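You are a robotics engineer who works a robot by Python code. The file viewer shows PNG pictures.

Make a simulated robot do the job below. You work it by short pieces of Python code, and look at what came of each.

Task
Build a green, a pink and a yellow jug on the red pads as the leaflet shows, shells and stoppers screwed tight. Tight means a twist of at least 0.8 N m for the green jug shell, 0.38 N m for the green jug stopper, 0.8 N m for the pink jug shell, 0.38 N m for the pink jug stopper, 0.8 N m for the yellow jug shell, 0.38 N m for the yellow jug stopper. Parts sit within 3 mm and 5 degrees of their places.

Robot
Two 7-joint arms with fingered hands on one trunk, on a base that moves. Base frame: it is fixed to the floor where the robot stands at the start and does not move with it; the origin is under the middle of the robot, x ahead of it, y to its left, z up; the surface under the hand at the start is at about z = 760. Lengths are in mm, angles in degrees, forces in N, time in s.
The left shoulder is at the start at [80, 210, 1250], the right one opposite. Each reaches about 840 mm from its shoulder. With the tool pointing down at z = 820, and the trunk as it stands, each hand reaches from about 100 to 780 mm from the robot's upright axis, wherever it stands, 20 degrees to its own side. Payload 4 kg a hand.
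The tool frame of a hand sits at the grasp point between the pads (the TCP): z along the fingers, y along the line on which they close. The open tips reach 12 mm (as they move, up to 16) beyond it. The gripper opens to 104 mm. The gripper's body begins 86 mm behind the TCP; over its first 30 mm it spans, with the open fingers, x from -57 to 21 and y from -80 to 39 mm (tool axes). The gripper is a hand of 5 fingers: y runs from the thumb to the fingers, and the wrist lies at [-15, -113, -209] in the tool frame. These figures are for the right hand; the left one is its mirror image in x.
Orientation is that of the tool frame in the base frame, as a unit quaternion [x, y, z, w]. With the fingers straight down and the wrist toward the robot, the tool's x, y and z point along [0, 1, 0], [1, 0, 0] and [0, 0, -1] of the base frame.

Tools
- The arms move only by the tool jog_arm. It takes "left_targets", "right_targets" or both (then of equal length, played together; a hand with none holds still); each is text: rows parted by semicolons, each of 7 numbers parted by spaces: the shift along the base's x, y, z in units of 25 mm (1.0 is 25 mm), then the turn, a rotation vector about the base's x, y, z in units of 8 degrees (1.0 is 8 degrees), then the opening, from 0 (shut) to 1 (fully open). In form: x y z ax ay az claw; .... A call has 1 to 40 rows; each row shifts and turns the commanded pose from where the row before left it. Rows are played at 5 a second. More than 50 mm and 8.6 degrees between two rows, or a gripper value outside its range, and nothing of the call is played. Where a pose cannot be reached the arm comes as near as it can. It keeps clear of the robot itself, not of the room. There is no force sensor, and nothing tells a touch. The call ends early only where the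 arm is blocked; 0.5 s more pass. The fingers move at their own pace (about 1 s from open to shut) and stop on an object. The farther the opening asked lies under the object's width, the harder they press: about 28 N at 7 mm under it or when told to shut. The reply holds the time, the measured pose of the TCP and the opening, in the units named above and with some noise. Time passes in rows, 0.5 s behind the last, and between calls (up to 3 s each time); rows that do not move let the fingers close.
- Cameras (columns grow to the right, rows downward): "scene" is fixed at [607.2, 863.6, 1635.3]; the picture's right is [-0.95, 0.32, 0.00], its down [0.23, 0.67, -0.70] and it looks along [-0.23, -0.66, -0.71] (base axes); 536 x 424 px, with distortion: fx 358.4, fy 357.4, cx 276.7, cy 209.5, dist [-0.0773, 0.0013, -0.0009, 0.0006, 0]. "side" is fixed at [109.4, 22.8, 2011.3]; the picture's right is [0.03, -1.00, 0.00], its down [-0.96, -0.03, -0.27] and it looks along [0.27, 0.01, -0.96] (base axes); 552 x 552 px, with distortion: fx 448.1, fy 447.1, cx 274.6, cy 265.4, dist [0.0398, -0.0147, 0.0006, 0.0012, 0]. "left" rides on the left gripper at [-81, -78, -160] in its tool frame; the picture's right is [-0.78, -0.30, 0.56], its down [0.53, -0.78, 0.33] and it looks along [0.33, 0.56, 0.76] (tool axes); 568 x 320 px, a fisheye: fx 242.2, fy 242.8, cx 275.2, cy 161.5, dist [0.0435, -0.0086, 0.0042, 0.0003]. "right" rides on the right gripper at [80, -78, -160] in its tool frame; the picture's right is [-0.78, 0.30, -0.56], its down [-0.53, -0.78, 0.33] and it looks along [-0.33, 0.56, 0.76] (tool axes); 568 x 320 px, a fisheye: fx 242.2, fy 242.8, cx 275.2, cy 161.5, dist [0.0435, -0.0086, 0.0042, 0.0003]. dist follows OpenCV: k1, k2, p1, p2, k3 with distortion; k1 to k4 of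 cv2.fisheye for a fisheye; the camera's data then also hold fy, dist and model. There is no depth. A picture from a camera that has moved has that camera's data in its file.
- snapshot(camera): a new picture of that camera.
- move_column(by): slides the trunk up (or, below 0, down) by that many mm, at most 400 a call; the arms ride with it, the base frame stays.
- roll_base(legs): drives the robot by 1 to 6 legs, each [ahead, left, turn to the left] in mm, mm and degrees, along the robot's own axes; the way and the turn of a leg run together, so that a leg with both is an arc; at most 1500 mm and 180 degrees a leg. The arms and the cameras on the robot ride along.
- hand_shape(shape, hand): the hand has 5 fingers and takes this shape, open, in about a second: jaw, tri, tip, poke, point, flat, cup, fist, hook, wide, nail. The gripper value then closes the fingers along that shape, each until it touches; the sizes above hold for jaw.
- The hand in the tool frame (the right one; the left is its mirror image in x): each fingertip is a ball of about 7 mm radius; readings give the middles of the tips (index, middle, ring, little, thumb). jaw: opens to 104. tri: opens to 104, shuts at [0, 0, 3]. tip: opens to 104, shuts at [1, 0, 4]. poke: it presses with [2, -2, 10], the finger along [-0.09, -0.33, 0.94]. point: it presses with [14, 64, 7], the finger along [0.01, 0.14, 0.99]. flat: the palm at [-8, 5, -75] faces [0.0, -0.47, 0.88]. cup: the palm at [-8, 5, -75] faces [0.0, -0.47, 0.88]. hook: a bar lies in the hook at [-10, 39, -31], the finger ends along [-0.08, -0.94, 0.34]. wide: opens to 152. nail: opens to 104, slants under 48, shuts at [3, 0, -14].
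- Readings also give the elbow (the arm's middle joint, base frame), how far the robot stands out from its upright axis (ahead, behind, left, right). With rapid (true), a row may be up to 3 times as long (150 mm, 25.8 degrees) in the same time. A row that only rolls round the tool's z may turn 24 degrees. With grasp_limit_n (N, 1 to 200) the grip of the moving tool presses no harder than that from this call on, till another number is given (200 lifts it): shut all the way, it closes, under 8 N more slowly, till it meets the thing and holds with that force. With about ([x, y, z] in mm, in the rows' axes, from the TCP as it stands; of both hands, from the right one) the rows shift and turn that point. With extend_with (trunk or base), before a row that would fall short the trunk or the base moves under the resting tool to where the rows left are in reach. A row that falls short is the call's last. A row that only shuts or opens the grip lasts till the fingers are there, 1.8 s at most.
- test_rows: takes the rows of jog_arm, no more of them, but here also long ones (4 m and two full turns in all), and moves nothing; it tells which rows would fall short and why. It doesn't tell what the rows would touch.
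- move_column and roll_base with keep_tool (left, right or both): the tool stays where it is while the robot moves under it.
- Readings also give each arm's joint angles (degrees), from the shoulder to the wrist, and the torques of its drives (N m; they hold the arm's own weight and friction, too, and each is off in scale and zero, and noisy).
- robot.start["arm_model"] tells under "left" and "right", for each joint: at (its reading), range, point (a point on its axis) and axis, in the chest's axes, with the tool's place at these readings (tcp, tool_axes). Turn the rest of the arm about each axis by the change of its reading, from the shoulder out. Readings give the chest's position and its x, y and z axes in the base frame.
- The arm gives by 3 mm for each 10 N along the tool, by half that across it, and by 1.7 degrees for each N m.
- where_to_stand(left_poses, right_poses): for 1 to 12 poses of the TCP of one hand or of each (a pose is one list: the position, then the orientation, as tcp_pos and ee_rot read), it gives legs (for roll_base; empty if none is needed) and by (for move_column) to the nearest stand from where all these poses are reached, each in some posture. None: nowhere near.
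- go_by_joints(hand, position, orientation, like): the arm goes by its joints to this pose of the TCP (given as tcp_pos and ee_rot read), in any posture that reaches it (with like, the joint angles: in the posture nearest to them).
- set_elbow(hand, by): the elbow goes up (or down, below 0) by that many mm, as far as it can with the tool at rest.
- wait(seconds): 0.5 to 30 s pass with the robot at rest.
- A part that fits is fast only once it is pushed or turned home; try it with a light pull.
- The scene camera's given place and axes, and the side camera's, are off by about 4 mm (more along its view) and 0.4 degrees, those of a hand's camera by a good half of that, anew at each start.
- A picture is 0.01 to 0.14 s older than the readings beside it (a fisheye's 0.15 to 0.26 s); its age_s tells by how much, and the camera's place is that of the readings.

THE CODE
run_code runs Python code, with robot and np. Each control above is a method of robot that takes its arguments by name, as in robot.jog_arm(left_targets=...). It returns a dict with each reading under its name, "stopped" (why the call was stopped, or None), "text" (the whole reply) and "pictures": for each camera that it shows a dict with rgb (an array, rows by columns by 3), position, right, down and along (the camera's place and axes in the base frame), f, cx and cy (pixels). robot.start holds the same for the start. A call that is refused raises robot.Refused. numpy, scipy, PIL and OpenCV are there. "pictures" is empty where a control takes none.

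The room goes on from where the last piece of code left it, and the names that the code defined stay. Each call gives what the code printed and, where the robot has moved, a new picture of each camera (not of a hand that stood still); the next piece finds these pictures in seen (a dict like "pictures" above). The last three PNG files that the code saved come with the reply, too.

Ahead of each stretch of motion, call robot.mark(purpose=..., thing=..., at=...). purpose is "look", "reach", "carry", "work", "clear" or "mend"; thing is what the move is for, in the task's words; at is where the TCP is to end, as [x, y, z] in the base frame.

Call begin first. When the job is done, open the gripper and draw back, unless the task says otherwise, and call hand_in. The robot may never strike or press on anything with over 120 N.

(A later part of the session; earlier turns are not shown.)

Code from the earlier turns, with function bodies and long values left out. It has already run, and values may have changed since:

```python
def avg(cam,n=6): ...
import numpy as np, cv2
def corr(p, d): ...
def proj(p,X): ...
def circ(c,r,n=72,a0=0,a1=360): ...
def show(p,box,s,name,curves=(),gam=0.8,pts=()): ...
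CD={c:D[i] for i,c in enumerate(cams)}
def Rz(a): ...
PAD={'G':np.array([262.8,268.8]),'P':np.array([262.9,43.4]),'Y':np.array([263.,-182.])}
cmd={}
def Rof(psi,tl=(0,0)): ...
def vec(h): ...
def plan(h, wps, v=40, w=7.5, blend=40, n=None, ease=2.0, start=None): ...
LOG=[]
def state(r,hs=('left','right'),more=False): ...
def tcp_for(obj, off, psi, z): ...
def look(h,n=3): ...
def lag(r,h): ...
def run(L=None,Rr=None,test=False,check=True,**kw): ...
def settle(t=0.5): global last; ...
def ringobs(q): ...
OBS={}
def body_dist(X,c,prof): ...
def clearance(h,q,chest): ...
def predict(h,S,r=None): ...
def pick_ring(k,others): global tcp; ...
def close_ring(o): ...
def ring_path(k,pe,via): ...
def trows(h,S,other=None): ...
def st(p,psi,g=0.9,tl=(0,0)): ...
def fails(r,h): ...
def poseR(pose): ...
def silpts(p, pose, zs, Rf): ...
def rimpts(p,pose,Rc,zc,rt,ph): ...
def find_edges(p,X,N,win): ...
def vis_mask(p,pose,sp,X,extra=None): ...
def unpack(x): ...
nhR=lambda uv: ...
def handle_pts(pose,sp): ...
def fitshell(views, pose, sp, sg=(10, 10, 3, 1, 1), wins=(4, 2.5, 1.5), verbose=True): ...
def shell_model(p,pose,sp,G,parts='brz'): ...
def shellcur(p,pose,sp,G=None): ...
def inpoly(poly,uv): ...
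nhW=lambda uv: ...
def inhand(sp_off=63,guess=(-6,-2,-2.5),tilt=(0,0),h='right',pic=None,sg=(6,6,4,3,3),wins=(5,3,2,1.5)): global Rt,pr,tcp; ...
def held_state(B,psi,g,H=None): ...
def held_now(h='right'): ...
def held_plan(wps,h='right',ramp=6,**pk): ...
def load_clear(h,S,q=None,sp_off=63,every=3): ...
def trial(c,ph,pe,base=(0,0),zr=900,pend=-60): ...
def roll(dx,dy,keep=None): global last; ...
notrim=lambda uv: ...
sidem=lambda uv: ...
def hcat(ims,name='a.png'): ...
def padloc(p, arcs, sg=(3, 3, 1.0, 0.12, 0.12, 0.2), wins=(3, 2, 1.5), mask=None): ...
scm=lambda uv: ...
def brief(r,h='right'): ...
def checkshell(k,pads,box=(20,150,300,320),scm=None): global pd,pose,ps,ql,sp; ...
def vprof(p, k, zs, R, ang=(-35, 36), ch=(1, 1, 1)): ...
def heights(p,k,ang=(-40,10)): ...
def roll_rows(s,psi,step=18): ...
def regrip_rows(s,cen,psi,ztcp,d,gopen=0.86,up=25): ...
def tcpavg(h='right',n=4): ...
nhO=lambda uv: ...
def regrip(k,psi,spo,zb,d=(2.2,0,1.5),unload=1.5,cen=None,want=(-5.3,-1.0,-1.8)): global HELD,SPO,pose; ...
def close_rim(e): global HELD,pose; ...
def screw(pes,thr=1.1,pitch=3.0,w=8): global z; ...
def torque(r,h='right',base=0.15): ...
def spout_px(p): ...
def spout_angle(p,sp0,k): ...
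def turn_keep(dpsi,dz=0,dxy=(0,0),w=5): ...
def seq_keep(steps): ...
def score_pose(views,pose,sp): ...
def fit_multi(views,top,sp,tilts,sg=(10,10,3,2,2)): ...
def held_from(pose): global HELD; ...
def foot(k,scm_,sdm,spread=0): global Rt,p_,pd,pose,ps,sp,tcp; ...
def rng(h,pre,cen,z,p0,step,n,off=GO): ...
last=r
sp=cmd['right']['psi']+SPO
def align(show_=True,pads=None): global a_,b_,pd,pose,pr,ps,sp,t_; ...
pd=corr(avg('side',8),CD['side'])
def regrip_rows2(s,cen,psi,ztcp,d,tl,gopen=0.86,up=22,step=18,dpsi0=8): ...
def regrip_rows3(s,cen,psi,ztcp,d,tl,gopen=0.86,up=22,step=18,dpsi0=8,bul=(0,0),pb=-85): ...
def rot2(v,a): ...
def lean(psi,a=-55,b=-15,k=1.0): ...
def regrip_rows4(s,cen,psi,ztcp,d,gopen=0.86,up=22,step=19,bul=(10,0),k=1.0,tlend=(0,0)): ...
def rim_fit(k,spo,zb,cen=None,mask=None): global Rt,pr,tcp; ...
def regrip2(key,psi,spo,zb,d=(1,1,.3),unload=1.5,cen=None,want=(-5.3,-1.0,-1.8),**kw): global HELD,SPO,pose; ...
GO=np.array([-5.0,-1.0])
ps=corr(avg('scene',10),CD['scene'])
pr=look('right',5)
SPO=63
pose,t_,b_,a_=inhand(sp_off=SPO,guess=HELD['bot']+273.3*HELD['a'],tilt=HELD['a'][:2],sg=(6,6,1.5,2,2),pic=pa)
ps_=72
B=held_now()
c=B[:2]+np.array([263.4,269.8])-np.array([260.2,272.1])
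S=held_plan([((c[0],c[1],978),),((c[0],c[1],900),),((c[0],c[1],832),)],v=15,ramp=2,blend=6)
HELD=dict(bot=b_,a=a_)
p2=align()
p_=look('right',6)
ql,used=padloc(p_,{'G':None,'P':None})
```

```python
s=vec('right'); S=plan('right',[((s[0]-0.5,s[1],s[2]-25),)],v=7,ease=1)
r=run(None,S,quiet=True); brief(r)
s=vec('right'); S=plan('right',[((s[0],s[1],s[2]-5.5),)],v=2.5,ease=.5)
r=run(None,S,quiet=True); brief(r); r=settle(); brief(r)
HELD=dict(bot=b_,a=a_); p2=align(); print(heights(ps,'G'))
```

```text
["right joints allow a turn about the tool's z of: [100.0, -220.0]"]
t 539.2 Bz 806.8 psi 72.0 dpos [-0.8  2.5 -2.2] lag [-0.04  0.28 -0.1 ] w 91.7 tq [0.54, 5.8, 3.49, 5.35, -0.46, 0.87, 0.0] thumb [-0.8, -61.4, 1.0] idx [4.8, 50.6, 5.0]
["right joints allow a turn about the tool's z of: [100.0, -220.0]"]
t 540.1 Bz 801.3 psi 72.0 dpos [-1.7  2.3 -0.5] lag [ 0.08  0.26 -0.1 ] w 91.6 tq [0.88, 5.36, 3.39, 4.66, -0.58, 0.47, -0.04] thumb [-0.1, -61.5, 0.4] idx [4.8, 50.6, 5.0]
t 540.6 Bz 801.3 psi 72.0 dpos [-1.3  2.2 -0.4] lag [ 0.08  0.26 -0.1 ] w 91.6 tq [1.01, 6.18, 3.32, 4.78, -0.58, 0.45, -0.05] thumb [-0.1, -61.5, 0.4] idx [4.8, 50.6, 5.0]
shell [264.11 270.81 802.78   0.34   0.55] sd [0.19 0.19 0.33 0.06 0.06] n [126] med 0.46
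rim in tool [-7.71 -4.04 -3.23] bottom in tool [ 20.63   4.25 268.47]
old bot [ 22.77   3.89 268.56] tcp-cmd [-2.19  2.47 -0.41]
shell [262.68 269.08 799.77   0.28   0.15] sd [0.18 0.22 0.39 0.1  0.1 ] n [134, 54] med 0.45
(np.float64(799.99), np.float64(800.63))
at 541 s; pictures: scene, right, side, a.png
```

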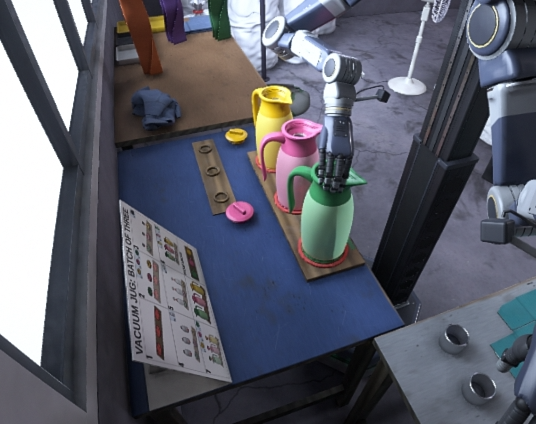

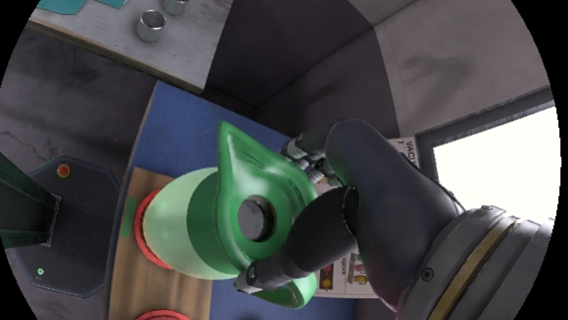

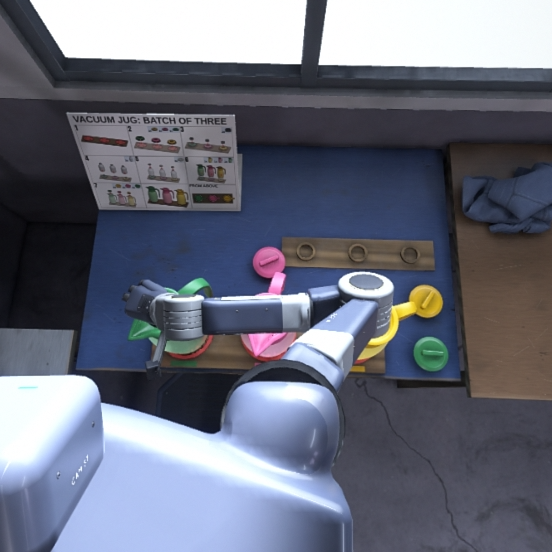

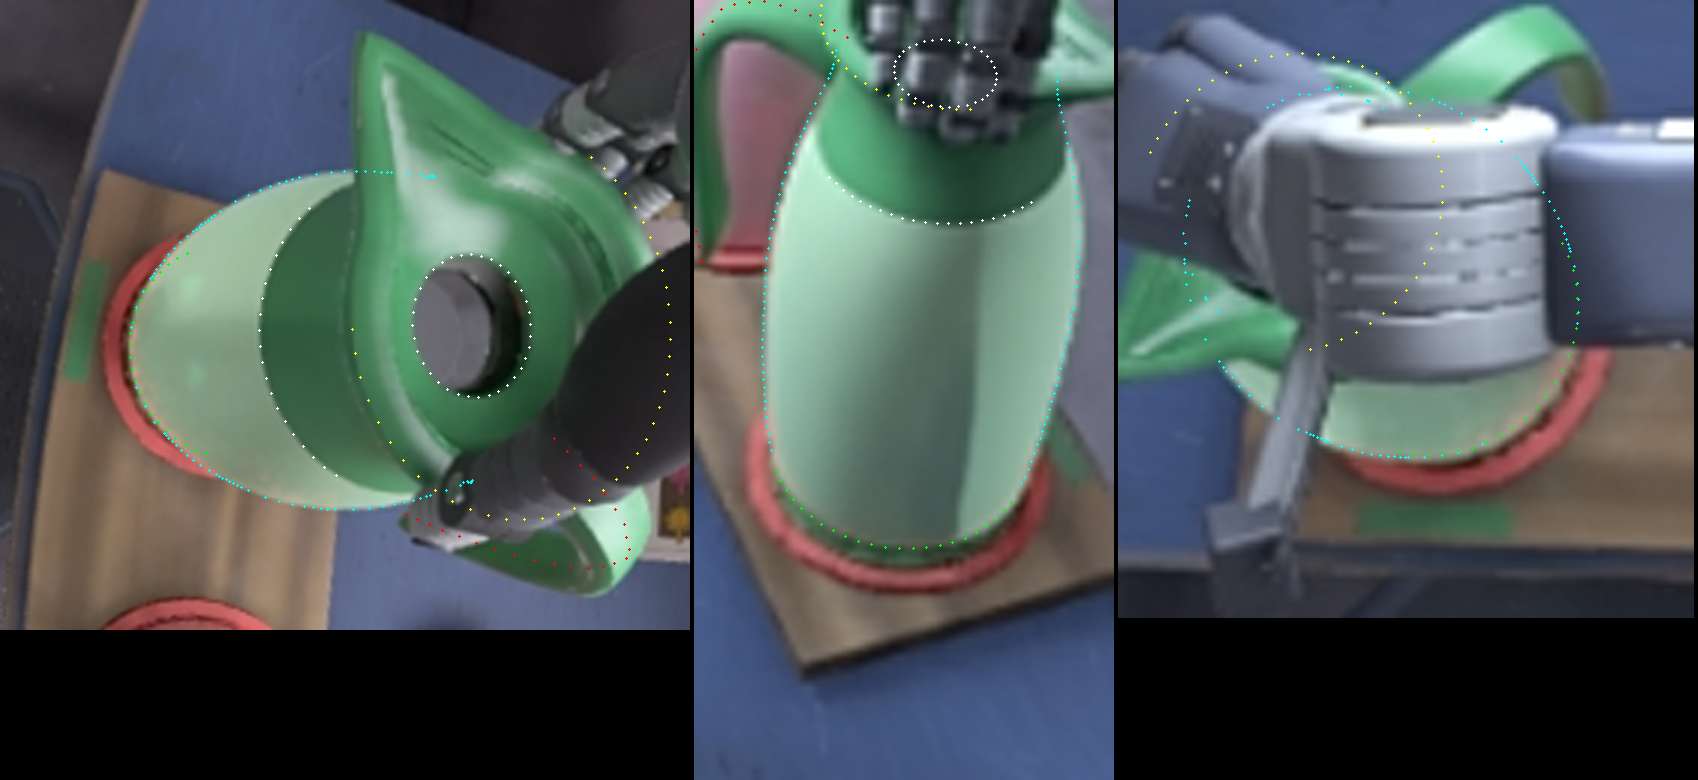

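```python
robot.mark(purpose='work',thing='green jug shell',at=[262,270,1068])
OBS['G']=(PAD['G'],OBS['Y'][1]+[12,0])
HELD=dict(bot=b_,a=a_); B=held_now(); top=cmd['right']['p']+Rof(cmd['right']['psi'],cmd['right']['tl'])@t_; print(B,top)
c=np.array([265.0,269.0]); z=B[2]-1.5
S=held_plan([((c[0],c[1],z-2.5),-80)],w=8,ramp=3,ease=.2); s=S[-1].copy(); s[2]+=1.5
for pe in (280,272):
  for k_,bul in ((1,(0,0)),(1,(15,0)),(.6,(0,0))):
    RG=np.r_[S[1::3],S[-1:],[s],regrip_rows4(s,(263,270),pe,797.5+273.3-2,np.array([-1,2,0]),up=22,k=k_,bul=bul)]
    f,why=fails(trows('right',RG[:40]),'right'); print(pe,k_,bul,len(RG),RG[f[:4],3].round(0),why[:60])
t0=screw([-4,-80],pitch=6.0); r=settle(); brief(r)
print(t0,last['right_joint angles'],last['right_elbow'], heights(corr(avg('scene',6),CD['scene']),'G'))
```

```text
[267.79 268.49 803.21] [ 268.9   266.72 1076.5 ]
280 1 (0, 0) 39 [-72. -64. -56. -48.] (row 13: joint 1, 6 at its end (1 is at the shoulder); short
280 1 (15, 0) 39 [-72.] (row 13: joint 1, 6 at its end (1 is at the shoulder); short
280 0.6 (0, 0) 39 [-72. -64. -56. -48.] (row 13: joint 1, 6 at its end (1 is at the shoulder); short
272 1 (0, 0) 39 [-72. -64. -56. -48.] (row 13: joint 1, 6 at its end (1 is at the shoulder); short
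272 1 (15, 0) 39 [-72.] (row 13: joint 1, 6 at its end (1 is at the shoulder); short
272 0.6 (0, 0) 39 [-72. -64. -56. -48.] (row 13: joint 1, 6 at its end (1 is at the shoulder); short
["right joints allow a turn about the tool's z of: [0.0, -270.0]"]
t 543.0 Bz 800.4 psi -4.0 dpos [-0.3  1.4  0.5] lag [-0.27  0.18  0.18] w 90.8 tq [0.66, 5.07, 1.71, 3.91, -0.49, 0.31, 0.22] thumb [-1.2, -61.1, 0.9] idx [5.5, 47.5, 4.4]
["right joints allow a turn about the tool's z of: [80.0, -200.0]"]
t 545.8 Bz 799.2 psi -80.0 dpos [-2.4  1.4 -0.7] lag [ 0.39  0.03 -0.03] w 96.3 tq [0.4, 7.91, -2.1, 3.9, -0.64, -0.04, 0.14] thumb [-1.2, -61.1, 0.9] idx [5.5, 47.5, 4.4]
t 546.3 Bz 799.2 psi -80.0 dpos [-2.6  1.3 -0.7] lag [ 0.39  0.03 -0.03] w 96.3 tq [0.87, 8.26, -2.29, 3.39, -0.72, 0.0, 0.16] thumb [-1.2, -61.1, 0.9] idx [5.5, 47.5, 4.4]
False [-103.8, 42.8, 67.7, 79.4, -70.6, -115.3, 106.2] [14.8, 201.7, 1232.8] (np.float64(797.84), np.float64(797.74))
at 546 s; pictures: scene, right, side
```

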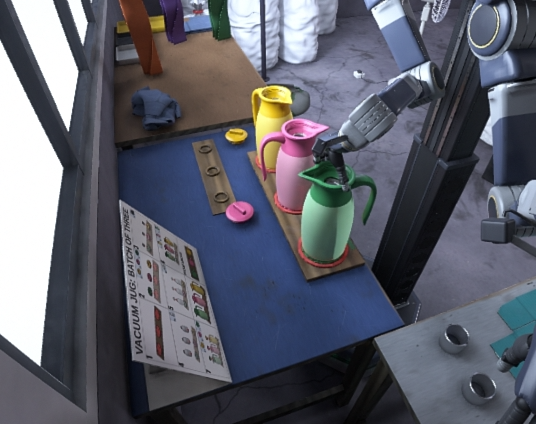

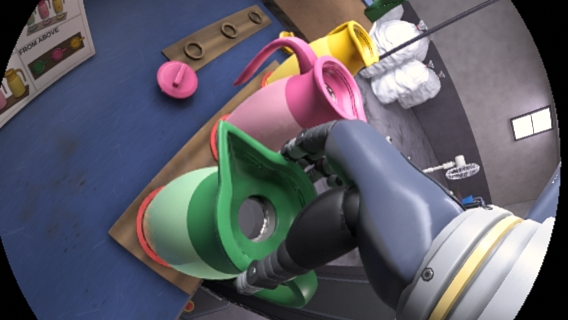

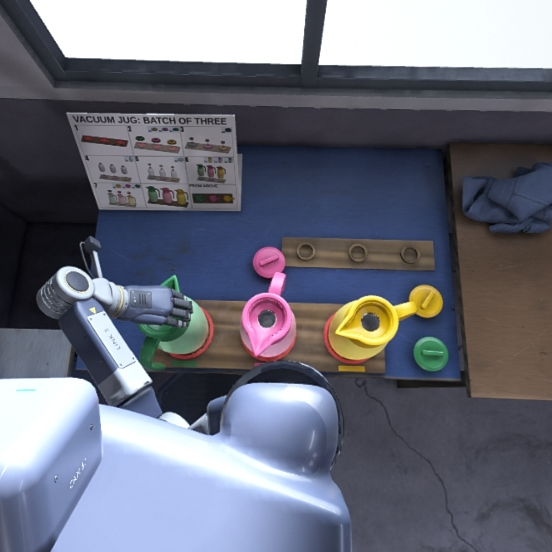

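```python
s=vec('right'); print(s); s[2]+=1.5; print(lean(-72,-80,-38))
def regrip_rows5(s,cen,psi,ztcp,d,gopen=0.86,up=22,step=19,bul=(0,0),pz=-30,k=1.0,tlend=(0,0)):
    # keeps the present lean turning with the hand and fades it out by psi=pz
    t=tcp_for(cen,GO,psi,ztcp)-d; s1=s.copy(); s1[4]=gopen; m=np.array(cen)-d[:2]; p1=s[3]+8
    sm=lambda u: (lambda v:v*v*(3-2*v))(np.clip(u,0,1))
    ln=lambda p: k*rot2(s[5:7],p-s[3])*np.clip((pz-p)/30,0,1)
    A=plan('right',[((s[0],s[1],t[2]+up*.6),s[3]+1),((m[0]+bul[0]*.5,m[1]+bul[1]*.5,t[2]+up),p1,None,ln(p1))],v=11,blend=4,ease=.5,start=s1)
    M=[]; p=p1
    while p<pz:
        p+=8.0; x=A[-1].copy(); x[3]=p; x[5:7]=ln(p); x[:2]+=sm((p-p1)/16)*np.array(bul)*.5; M.append(x)
    x=(M[-1] if M else A[-1]).copy(); x[5:7]=0
    Bq=roll_rows(x,psi-16,step)
    C=plan('right',[((t[0],t[1],t[2]+up),psi-1,None,tlend),(t,psi,gopen-.04)],v=11,ease=.8,blend=5,start=Bq[-1])
    return np.concatenate([[s1],A]+([np.array(M)] if M else [])+[Bq,C])
for pe in (278,266):
  for k_,bul in ((1,(0,0)),(1,(15,0)),(1,(15,-15)),(1,(30,0))):
    RG=np.r_[[s],regrip_rows5(s,(263,270),pe,797.8+273.3-2,np.array([-1,2,0]),up=21,k=k_,bul=bul)]
    f,why=fails(trows('right',RG[:40]),'right'); print(pe,k_,bul,len(RG),RG[f[:6],3].round(0),why[:60])
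```

```text
[ 272.9   266.4  1068.34  -80.      0.55    0.68    6.16]
[1.26 3.98]
278 1 (0, 0) 33 [-72. -64. -56. -48. -40. -32.] (row 5: joint 1, 6 at its end (1 is at the shoulder); short 
278 1 (15, 0) 33 [] 
278 1 (15, -15) 33 [] 
278 1 (30, 0) 33 [] 
266 1 (0, 0) 32 [-72. -64. -56. -48. -40. -32.] (row 5: joint 1, 6 at its end (1 is at the shoulder); short 
266 1 (15, 0) 32 [] 
266 1 (15, -15) 32 [] 
266 1 (30, 0) 32 []
at 546 s; pictures: scene, side
```

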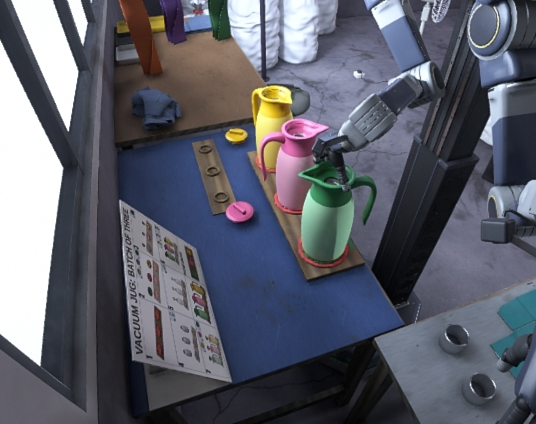

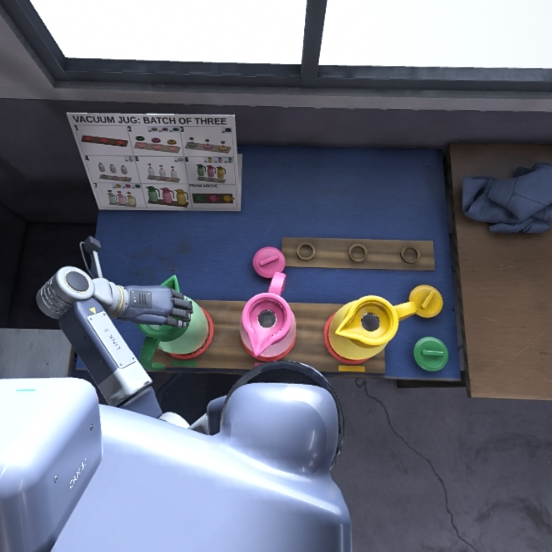

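```python
def regrip3(key,psi,spo,zb,d=(1,1,.3),unload=1.5,cen=None,want=(-5.3,-1.0,-1.8),**kw):
    global SPO,HELD,pose
    s=vec('right'); s[2]+=unload
    RG=np.r_[[s],regrip_rows5(s,PAD[key] if cen is None else cen,psi,zb+273.3-2.0,np.array(d),**kw)]
    r=run(None,RG,quiet=True); r=settle(); state(r,['right']); print('q',r['right_joint angles'])
    lz=lag(r,'right')[2]
    if abs(lz)>0.45: cmd['right']['psi']+=lz; spo-=lz; print('psi synced by %.1f'%lz)
    SPO=spo
    pose,t_=rim_fit(key,spo,zb,cen); e=t_-want
    if np.abs(e).max()>6: print('large offset',e); hcat([show(pr,(130,90,370,320),5,None,shellcur(pr,pose,psi+SPO),0.8)]); return
    close_rim(e)
regrip3('G',270,73,798.5,cen=(263.5,271),d=(-1,2,-0.5),unload=0.5,up=21,bul=(22,-8))
```

```text
["right joints allow a turn about the tool's z of: [310.0, -10.0]"]
right t 555.2 pos [ 268.9  269.  1067.9] cmd [ 269.5  268.  1070.3] dpos [-0.6  1.  -2.4] psi 270.0 drot [-0.   -0.23 -0.23] w 124.2 elb [352.8, 122.5, 1398.3]
q [-25.7, 76.5, -111.4, 77.2, 90.9, -102.1, -163.7]
shell [262.16 270.67 797.61   0.1   -0.19] sd [0.19 0.23 0.35 0.07 0.06] n [133] med 0.64
scores [np.float64(0.8), np.float64(0.79), np.float64(0.79), np.float64(0.79)] rim in tool [-7.7 -0.2 -3.2] tcp-cmd [-0.5  1.9 -2.6]
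["right joints allow a turn about the tool's z of: [310.0, -10.0]"]
shell [262.96 270.12 798.28   0.01  -0.1 ] sd [0.2  0.23 0.49 0.07 0.07] n [122] med 0.61
rim in tool [-5.12 -0.15 -0.61] bottom in tool [ -5.63   2.33 272.68]
t 557.3 Bz 799.0 psi 270.0 dpos [-1.5  3.6 -0.7] lag [ 0.46 -0.23 -0.23] w 98.9 tq [0.34, 10.99, 2.49, 1.41, 0.33, -0.59, -0.08] thumb [-1.0, -58.3, 2.0] idx [6.6, 56.0, 4.4]
held [261.44 264.92 799.05] tcp-cmd [ 0.54  2.64 -0.74]
at 557 s; pictures: scene, right, side, a.png
```

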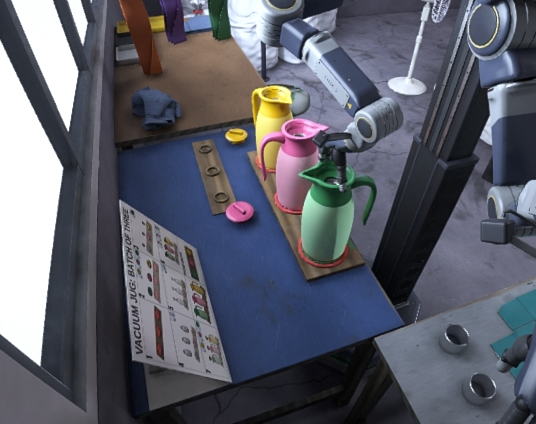

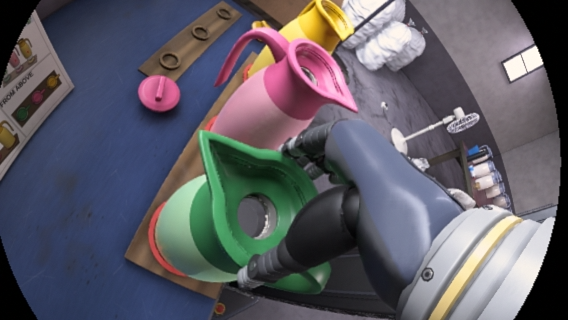

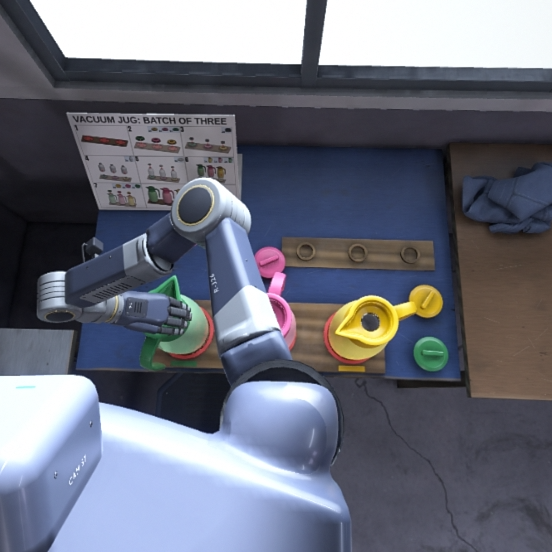

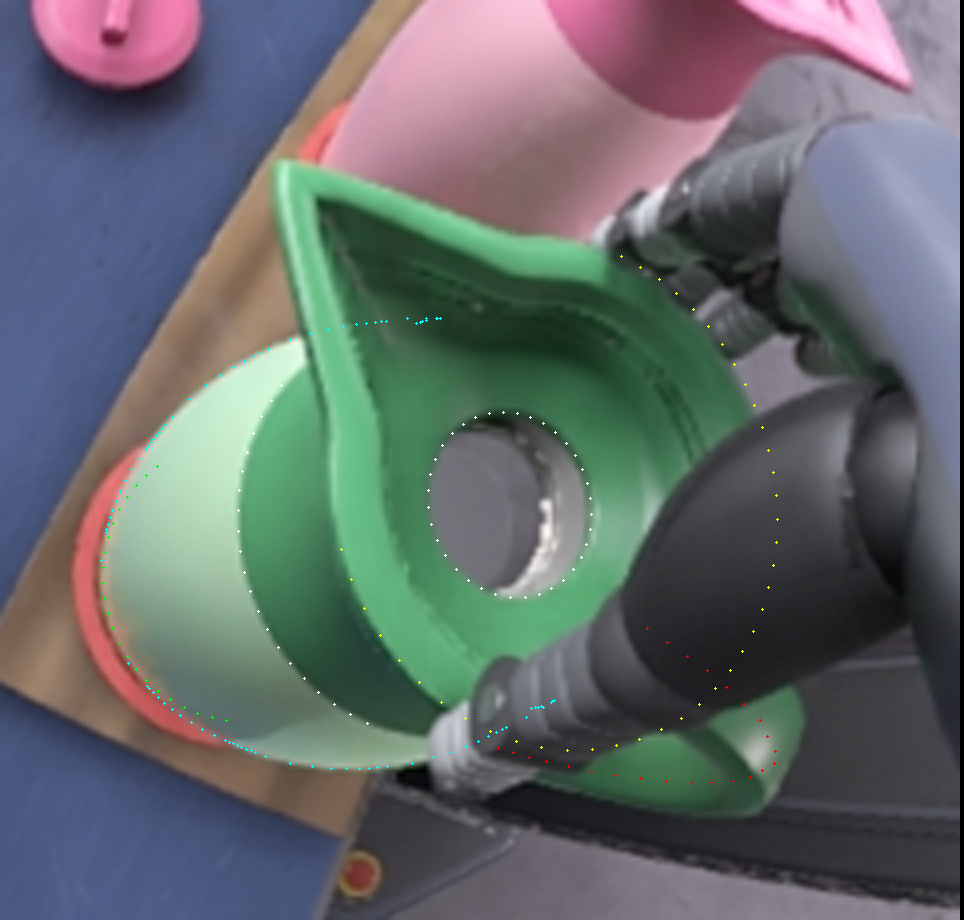

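```python
B=held_now(); z=B[2]-1.2; c=np.array([263.8,268.2])
t0=screw([110,-62],pitch=4.0,thr=1.0); r=settle(); brief(r)
print(t0,last['right_joint angles'],last['right_elbow'], heights(corr(avg('scene',6),CD['scene']),'G'),torque(r,base=-.23))
s=vec('right'); s[2]+=1.0
for pe in (272,):
  for k_,bul in ((1,(0,0)),(1,(15,0)),(1,(22,-8)),(1,(30,0))):
    RG=np.r_[[s],regrip_rows5(s,(263.5,271),pe,794.5+273.3-2,np.array([-1,2,-1.5]),up=21,k=k_,bul=bul,pz=-50)]
    f,why=fails(trows('right',RG[:40]),'right'); print(pe,k_,bul,len(RG),RG[f[:6],3].round(0),why[:60])
```

```text
["right joints allow a turn about the tool's z of: [150.0, -170.0]"]
t 561.8 Bz 796.1 psi 110.0 dpos [-1.1  4.  -0.8] lag [-0.15 -0.04  0.39] w 99.1 tq [0.51, 7.62, 2.56, 3.17, 0.35, 0.13, 0.11] thumb [-0.2, -59.3, 2.7] idx [6.2, 53.6, 3.7]
["right joints allow a turn about the tool's z of: [100.0, -340.0]"]
t 566.6 Bz 794.2 psi -62.0 dpos [-1.3  3.   1.6] lag [ 0.13 -0.35  0.13] w 97.2 tq [0.04, -7.83, -1.4, 3.24, 0.63, 0.31, 0.11] thumb [-1.3, -58.3, 2.5] idx [5.0, 54.0, 3.3]
t 567.1 Bz 794.2 psi -62.0 dpos [-1.4  2.6  1.5] lag [ 0.24 -0.32  0.13] w 97.2 tq [0.18, -8.24, -1.79, 2.75, 0.5, 0.33, 0.06] thumb [-1.3, -58.3, 2.5] idx [5.0, 54.0, 3.3]
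False [65.4, -34.0, -115.6, 86.7, -67.6, -110.2, 99.5] [-3.8, 153.5, 1206.3] (np.float64(794.49), np.float64(795.4)) (np.float64(0.2096129963621102), np.float64(0.0744887536785736))
272 1 (0, 0) 28 [] 
272 1 (15, 0) 28 [] 
272 1 (22, -8) 28 [] 
272 1 (30, 0) 28 []
at 567 s; pictures: scene, right, side
```

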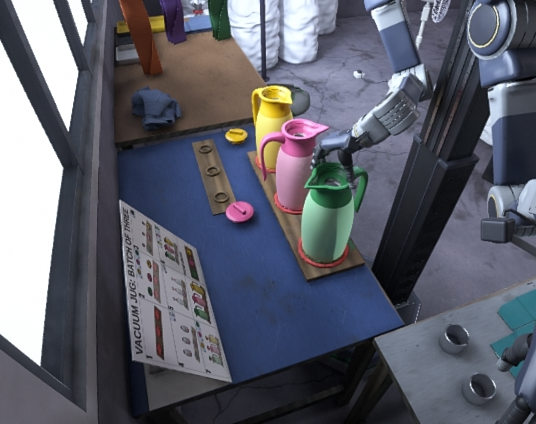

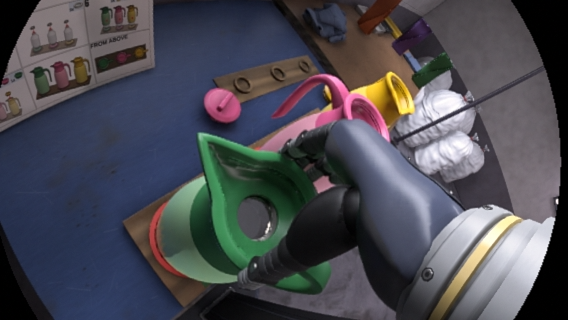

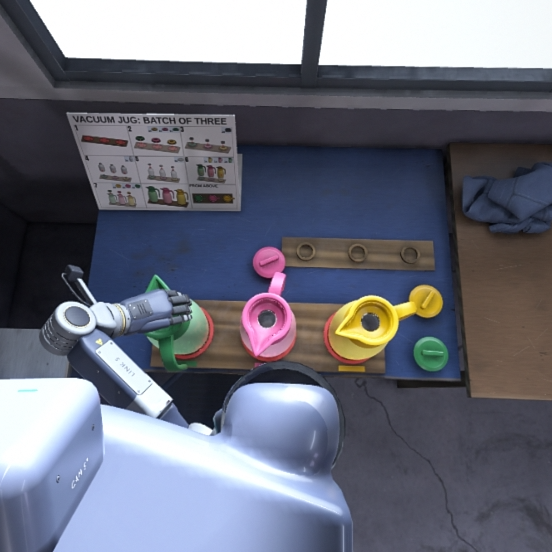

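```python
regrip3('G',274,97,794.5,cen=(262.8,270.6),d=(-0.5,2,-2),unload=1.0,up=21,bul=(0,0),pz=-50)
```

```text
["right joints allow a turn about the tool's z of: [310.0, -10.0]"]
right t 574.9 pos [ 267.5  272.  1066.3] cmd [ 268.36  267.95 1067.8 ] dpos [-0.86  4.05 -1.5 ] psi 274.0 drot [ 0.24 -0.22  0.01] w 124.6 elb [350.5, 131.2, 1402.4]
q [-27.0, 77.5, -113.4, 78.1, 90.6, -100.6, -165.8]
shell [263.48 270.91 794.66   0.32  -0.27] sd [0.21 0.25 0.28 0.08 0.06] n [124] med 0.69
scores [np.float64(0.7), np.float64(0.7), np.float64(0.69), np.float64(0.69)] rim in tool [-6.7  1.6 -1.9] tcp-cmd [ 0.4  3.5 -1.7]
["right joints allow a turn about the tool's z of: [320.0, -10.0]"]
shell [262.44 270.01 795.3    0.28  -0.2 ] sd [0.21 0.3  0.43 0.09 0.07] n [115] med 0.65
rim in tool [-6.16 -0.04 -0.88] bottom in tool [ -6.24   2.42 272.4 ]
t 577.1 Bz 795.5 psi 274.0 dpos [-1.4  5.4 -0.3] lag [ 0.7  -0.32  0.01] w 98.0 tq [0.52, 10.64, 2.56, 1.73, 0.41, -0.85, -0.03] thumb [0.3, -57.7, 1.5] idx [6.9, 55.9, 3.9]
held [261.11 262.4  795.47] tcp-cmd [ 0.5   3.86 -0.14]
at 577 s; pictures: scene, right, side, a.png
```

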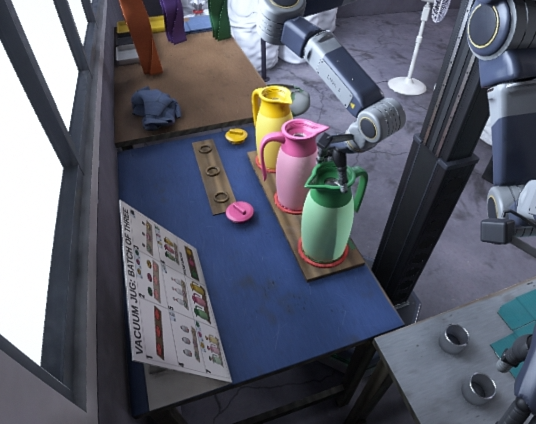

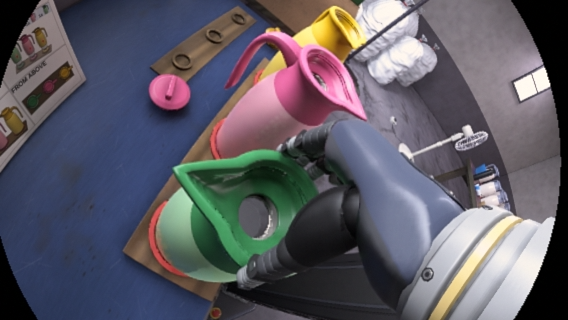

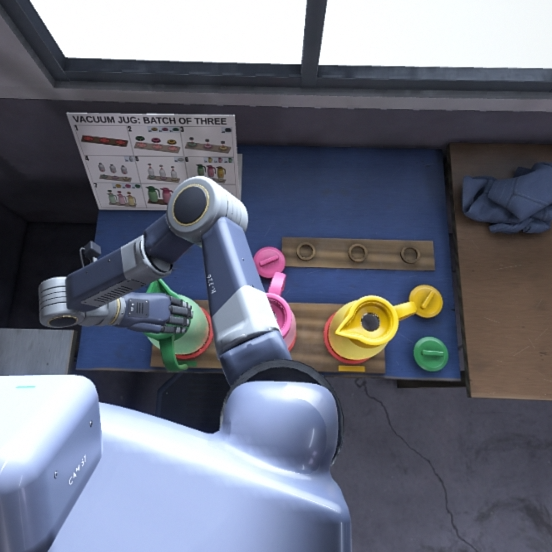

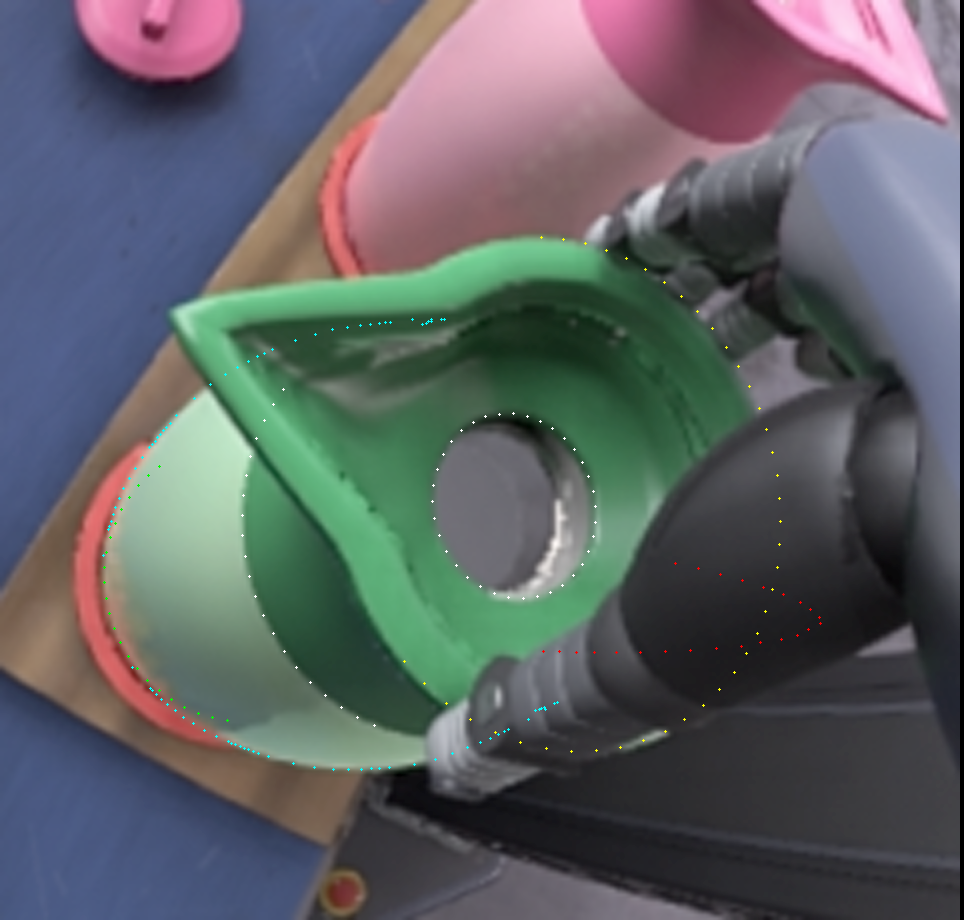

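```python
B=held_now(); z=B[2]-1.2; c=np.array([263.6,267.4])
t0=screw([105,-68],pitch=3.9,thr=1.1); r=settle(); brief(r)
print(t0,last['right_joint angles'],last['right_elbow'], heights(corr(avg('scene',6),CD['scene']),'G'),torque(r,base=0))
s=vec('right'); s[2]+=1.0
for pe in (274,):
  for k_,bul in ((1,(0,0)),(1,(15,0)),(1,(22,-8)),(1,(30,0))):
    RG=np.r_[[s],regrip_rows5(s,(262.8,270.6),pe,790.7+273.3-2,np.array([-.5,3,-2]),up=21,k=k_,bul=bul,pz=-55)]
    f,why=fails(trows('right',RG[:40]),'right'); print(pe,k_,bul,len(RG),RG[f[:6],3].round(0),why[:60])
```

```text
["right joints allow a turn about the tool's z of: [150.0, -180.0]"]
t 581.9 Bz 792.4 psi 105.0 dpos [-1.2  4.2  1.2] lag [-0.45  0.34  0.4 ] w 95.6 tq [0.22, 8.03, 2.55, 2.84, 0.37, 0.22, 0.16] thumb [-1.2, -56.9, 2.4] idx [6.2, 55.7, 2.3]
["right joints allow a turn about the tool's z of: [90.0, -350.0]"]
t 586.6 Bz 790.6 psi -68.0 dpos [-1.2  3.5  2. ] lag [0.4  0.11 0.6 ] w 97.1 tq [0.49, -8.25, -1.44, 3.37, -0.45, 0.08, 0.11] thumb [-1.2, -56.9, 2.4] idx [5.0, 56.6, 3.9]
t 587.1 Bz 790.6 psi -68.0 dpos [-1.3  3.3  2. ] lag [0.51 0.13 0.6 ] w 97.1 tq [0.73, -7.9, -2.27, 3.3, -0.46, 0.1, 0.08] thumb [-1.2, -56.9, 2.4] idx [5.0, 56.6, 3.9]
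False [67.5, -36.0, -114.6, 84.5, -68.3, -111.1, 103.5] [-1.7, 163.2, 1207.1] (np.float64(791.71), np.float64(790.76)) (np.float64(0.3512585842119642), np.float64(0.09886001821930528))
274 1 (0, 0) 29 [] 
274 1 (15, 0) 29 [] 
274 1 (22, -8) 29 [] 
274 1 (30, 0) 29 []
at 587 s; pictures: scene, right, side
```

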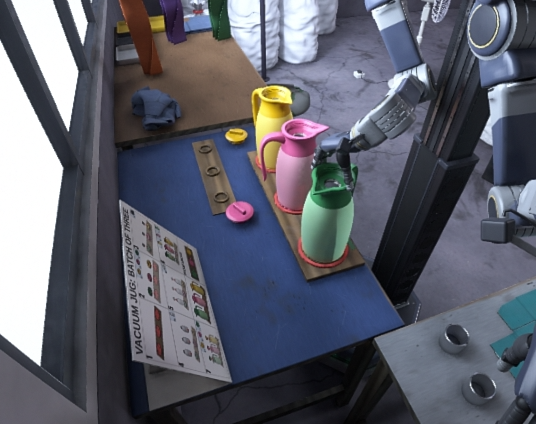

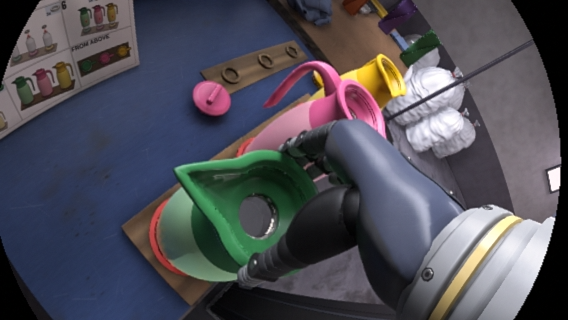

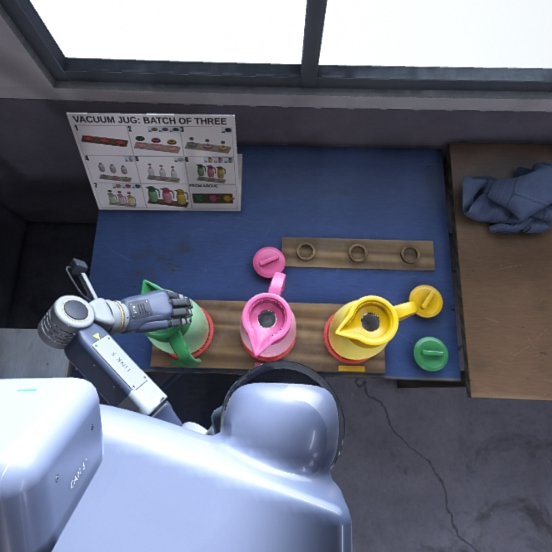

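```python
regrip3('G',275,115,791.0,cen=(262.8,270.6),d=(0,3,-1.8),unload=1.0,up=21,bul=(0,0),pz=-55)
```

```text
["right joints allow a turn about the tool's z of: [330.0, -10.0]"]
right t 595.4 pos [ 267.3  269.4 1063.8] cmd [ 267.87  267.04 1064.1 ] dpos [-0.57  2.36 -0.3 ] psi 275.0 drot [ 0.23  0.01 -0.07] w 124.2 elb [349.4, 129.3, 1396.1]
q [-26.3, 76.7, -112.5, 78.9, 89.1, -101.5, -166.3]
shell [262.49 272.1  789.12   0.27  -0.25] sd [0.24 0.28 0.38 0.1  0.07] n [113] med 0.72
scores [np.float64(0.66), np.float64(0.64), np.float64(0.64), np.float64(0.63)] rim in tool [-6.6 -1.2 -0.7] tcp-cmd [ 0.1  3.1 -2.4]
["right joints allow a turn about the tool's z of: [330.0, -10.0]"]
shell [262.83 270.67 789.64   0.49  -0.28] sd [0.26 0.29 0.52 0.11 0.08] n [104] med 0.66
rim in tool [-4.87  0.63  0.72] bottom in tool [ -4.04   0.31 274.02]
t 597.1 Bz 789.0 psi 275.0 dpos [-1.4  2.8  0.7] lag [ 0.34  0.01 -0.07] w 99.3 tq [-0.05, 11.1, 2.82, 0.82, 0.17, -0.25, -0.07] thumb [0.2, -60.1, 0.9] idx [7.3, 54.8, 3.9]
held [262.59 266.45 789.02] tcp-cmd [-0.28  2.25  0.63]
at 597 s; pictures: scene, right, side, a.png
```

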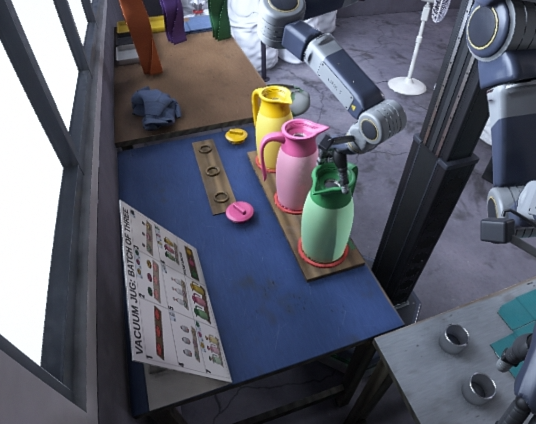

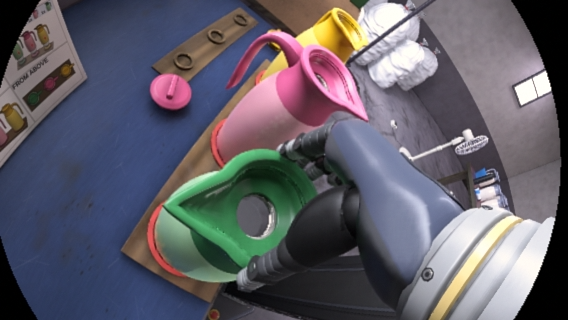

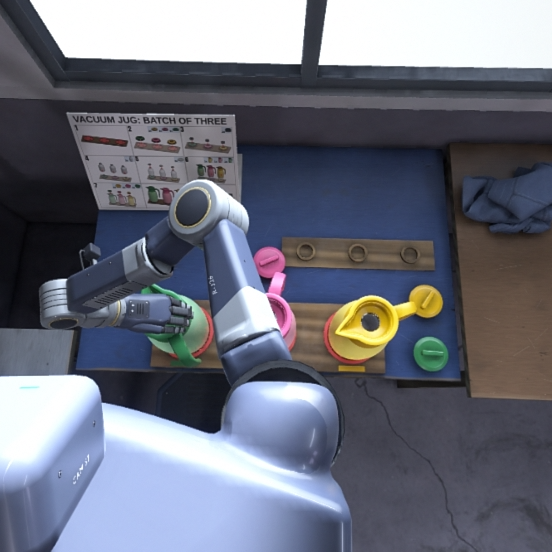

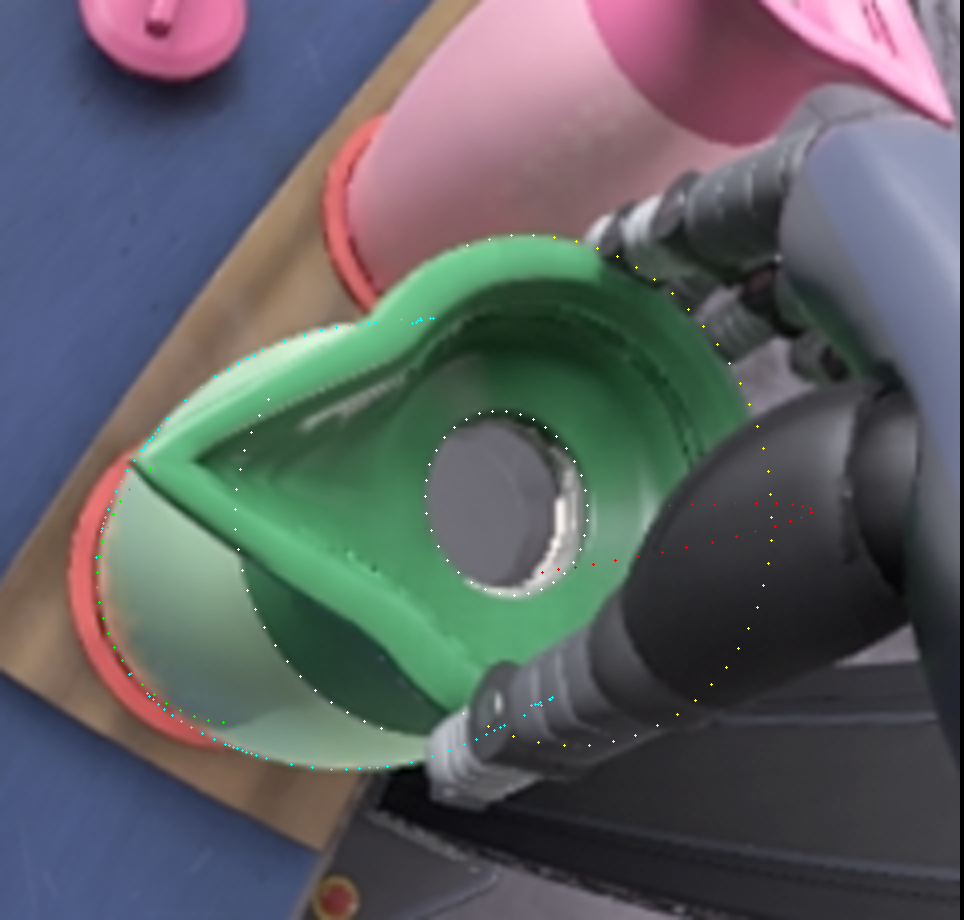

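```python
B=held_now(); z=B[2]-1.0; c=np.array([263.6,267.4])
t0=screw([160,65,35,15,-3,-21,-39,-57],pitch=3.6,thr=1.15); r=settle(); brief(r); print(torque(r,base=0), heights(corr(avg('scene',8),CD['scene']),'G'))
```

```text
["right joints allow a turn about the tool's z of: [320.0, -120.0]"]
t 600.4 Bz 786.9 psi 160.0 dpos [-0.9  3.2  2.4] lag [-0.48  0.21  0.46] w 100.3 tq [1.3, 9.96, 2.99, 2.02, -0.03, -0.04, 0.08] thumb [0.2, -60.1, 0.9] idx [6.0, 54.2, 3.5]
["right joints allow a turn about the tool's z of: [220.0, -220.0]"]
t 603.4 Bz 785.9 psi 65.0 dpos [-0.1  3.2  2.9] lag [0.37 0.22 0.04] w 100.3 tq [0.16, 4.03, 0.69, 3.51, 0.24, -0.36, 0.05] thumb [-1.6, -60.3, 0.8] idx [6.0, 54.2, 3.5]
["right joints allow a turn about the tool's z of: [190.0, -250.0]"]
t 604.7 Bz 785.6 psi 35.0 dpos [-1.   3.8  2.7] lag [0.36 0.41 0.74] w 100.5 tq [-0.06, 1.6, 0.86, 4.08, 0.29, -0.63, 0.25] thumb [-2.8, -60.3, 0.4] idx [6.0, 54.2, 3.5]
["right joints allow a turn about the tool's z of: [170.0, -270.0]"]
t 605.8 Bz 785.4 psi 15.0 dpos [-1.4  6.9  3.6] lag [0.52 0.41 2.5 ] w 95.6 tq [1.37, 1.56, 1.21, 3.09, -0.1, -1.57, 0.57] thumb [-5.1, -59.2, 1.4] idx [7.9, 52.3, 4.6]
t 606.3 Bz 785.4 psi 15.0 dpos [-1.7  6.6  4.1] lag [0.43 0.48 2.66] w 99.8 tq [1.86, 0.45, 1.35, 2.74, -0.12, -1.57, 0.63] thumb [-0.2, -57.7, 2.2] idx [7.2, 52.0, 5.3]
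(np.float64(1.5638174244589074), np.float64(0.7885411634427993)) (np.float64(793.19), np.float64(790.49))
at 606 s; pictures: scene, right, side
```

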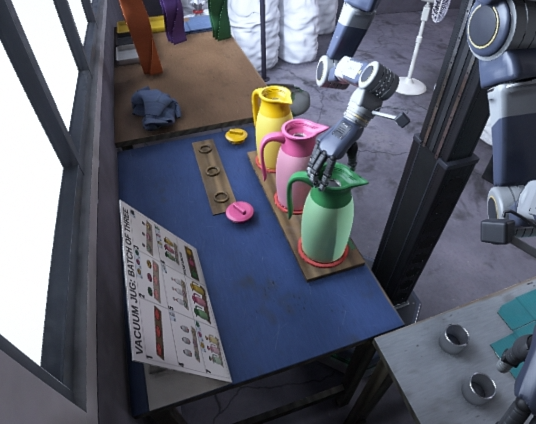

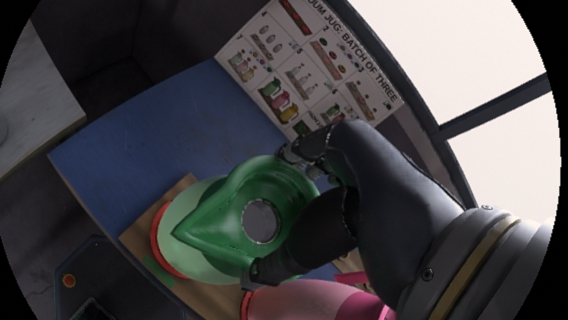

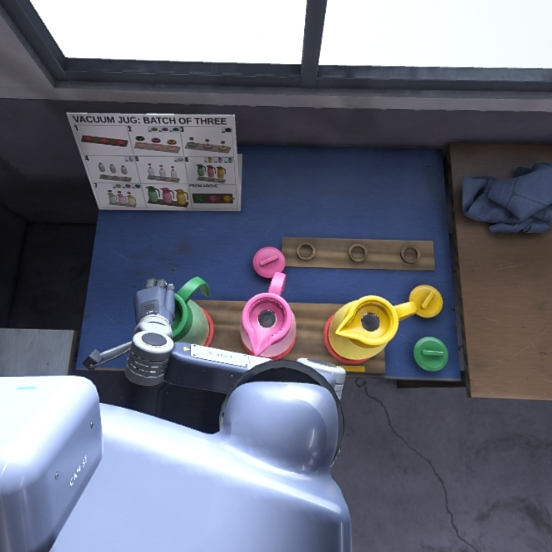

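```python
SPO=129
pose,t_=rim_fit('G',129,788,(263,270.6),mask=nhW)
ps=corr(avg('scene',8),CD['scene']); sp=15+129
p2,E=fitshell([(ps,'bz',None,.3)],np.r_[PAD['G'],787.5,0,0],sp,sg=(5,2,3,.5,1),wins=(2,1.5))
u=proj(ps,np.r_[PAD['G'],900])
hcat([show(pr,(130,130,330,320),4,None,shellcur(pr,pose,sp),1),show(ps,(int(u[0])-45,int(u[1])-65,int(u[0])+45,int(u[1])+50),8,None,shellcur(ps,p2,sp),0.8)])
for t__,v,r_ in LOG[-6:]: print(t__,v['right'][3],r_['right_joint angles'],r_['right_joint torques'])
```

```text
shell [260.48 268.83 788.58   0.66   0.11] sd [0.22 0.19 0.41 0.06 0.09] n [106] med 0.54
scores [np.float64(0.7), np.float64(0.69), np.float64(0.68), np.float64(0.68)] rim in tool [-11.6  -1.5   1.9] tcp-cmd [-2.8  5.2  4.4]
shell [263.39 271.91 789.03   0.27  -0.34] sd [0.5  0.78 1.19 0.4  0.25] n [112] med 0.57
594.6 275.0 [-26.2, 76.7, -112.5, 78.9, 89.1, -101.5, -166.3] [0.96, 11.4, 3.08, 1.15, 0.29, -0.85, 0.03]
596.6 275.0 [-26.4, 76.7, -112.4, 79.1, 89.1, -101.4, -166.0] [1.19, 11.12, 2.94, 1.47, 0.3, -0.45, -0.02]
600.4 160.0 [9.2, 65.2, -102.8, 85.2, 103.9, -72.7, -89.4] [1.3, 9.96, 2.99, 2.02, -0.03, -0.04, 0.08]
603.4 65.0 [43.5, 40.0, -119.8, 117.5, 19.8, -59.2, 24.0] [0.16, 4.03, 0.69, 3.51, 0.24, -0.36, 0.05]
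604.7 35.0 [47.7, 23.7, -125.5, 117.8, -7.8, -77.4, 48.7] [-0.06, 1.6, 0.86, 4.08, 0.29, -0.63, 0.25]
605.8 15.0 [46.1, 12.7, -124.4, 114.4, -21.7, -88.7, 59.9] [1.37, 1.56, 1.21, 3.09, -0.1, -1.57, 0.57]
at 606 s; pictures: a.png
```

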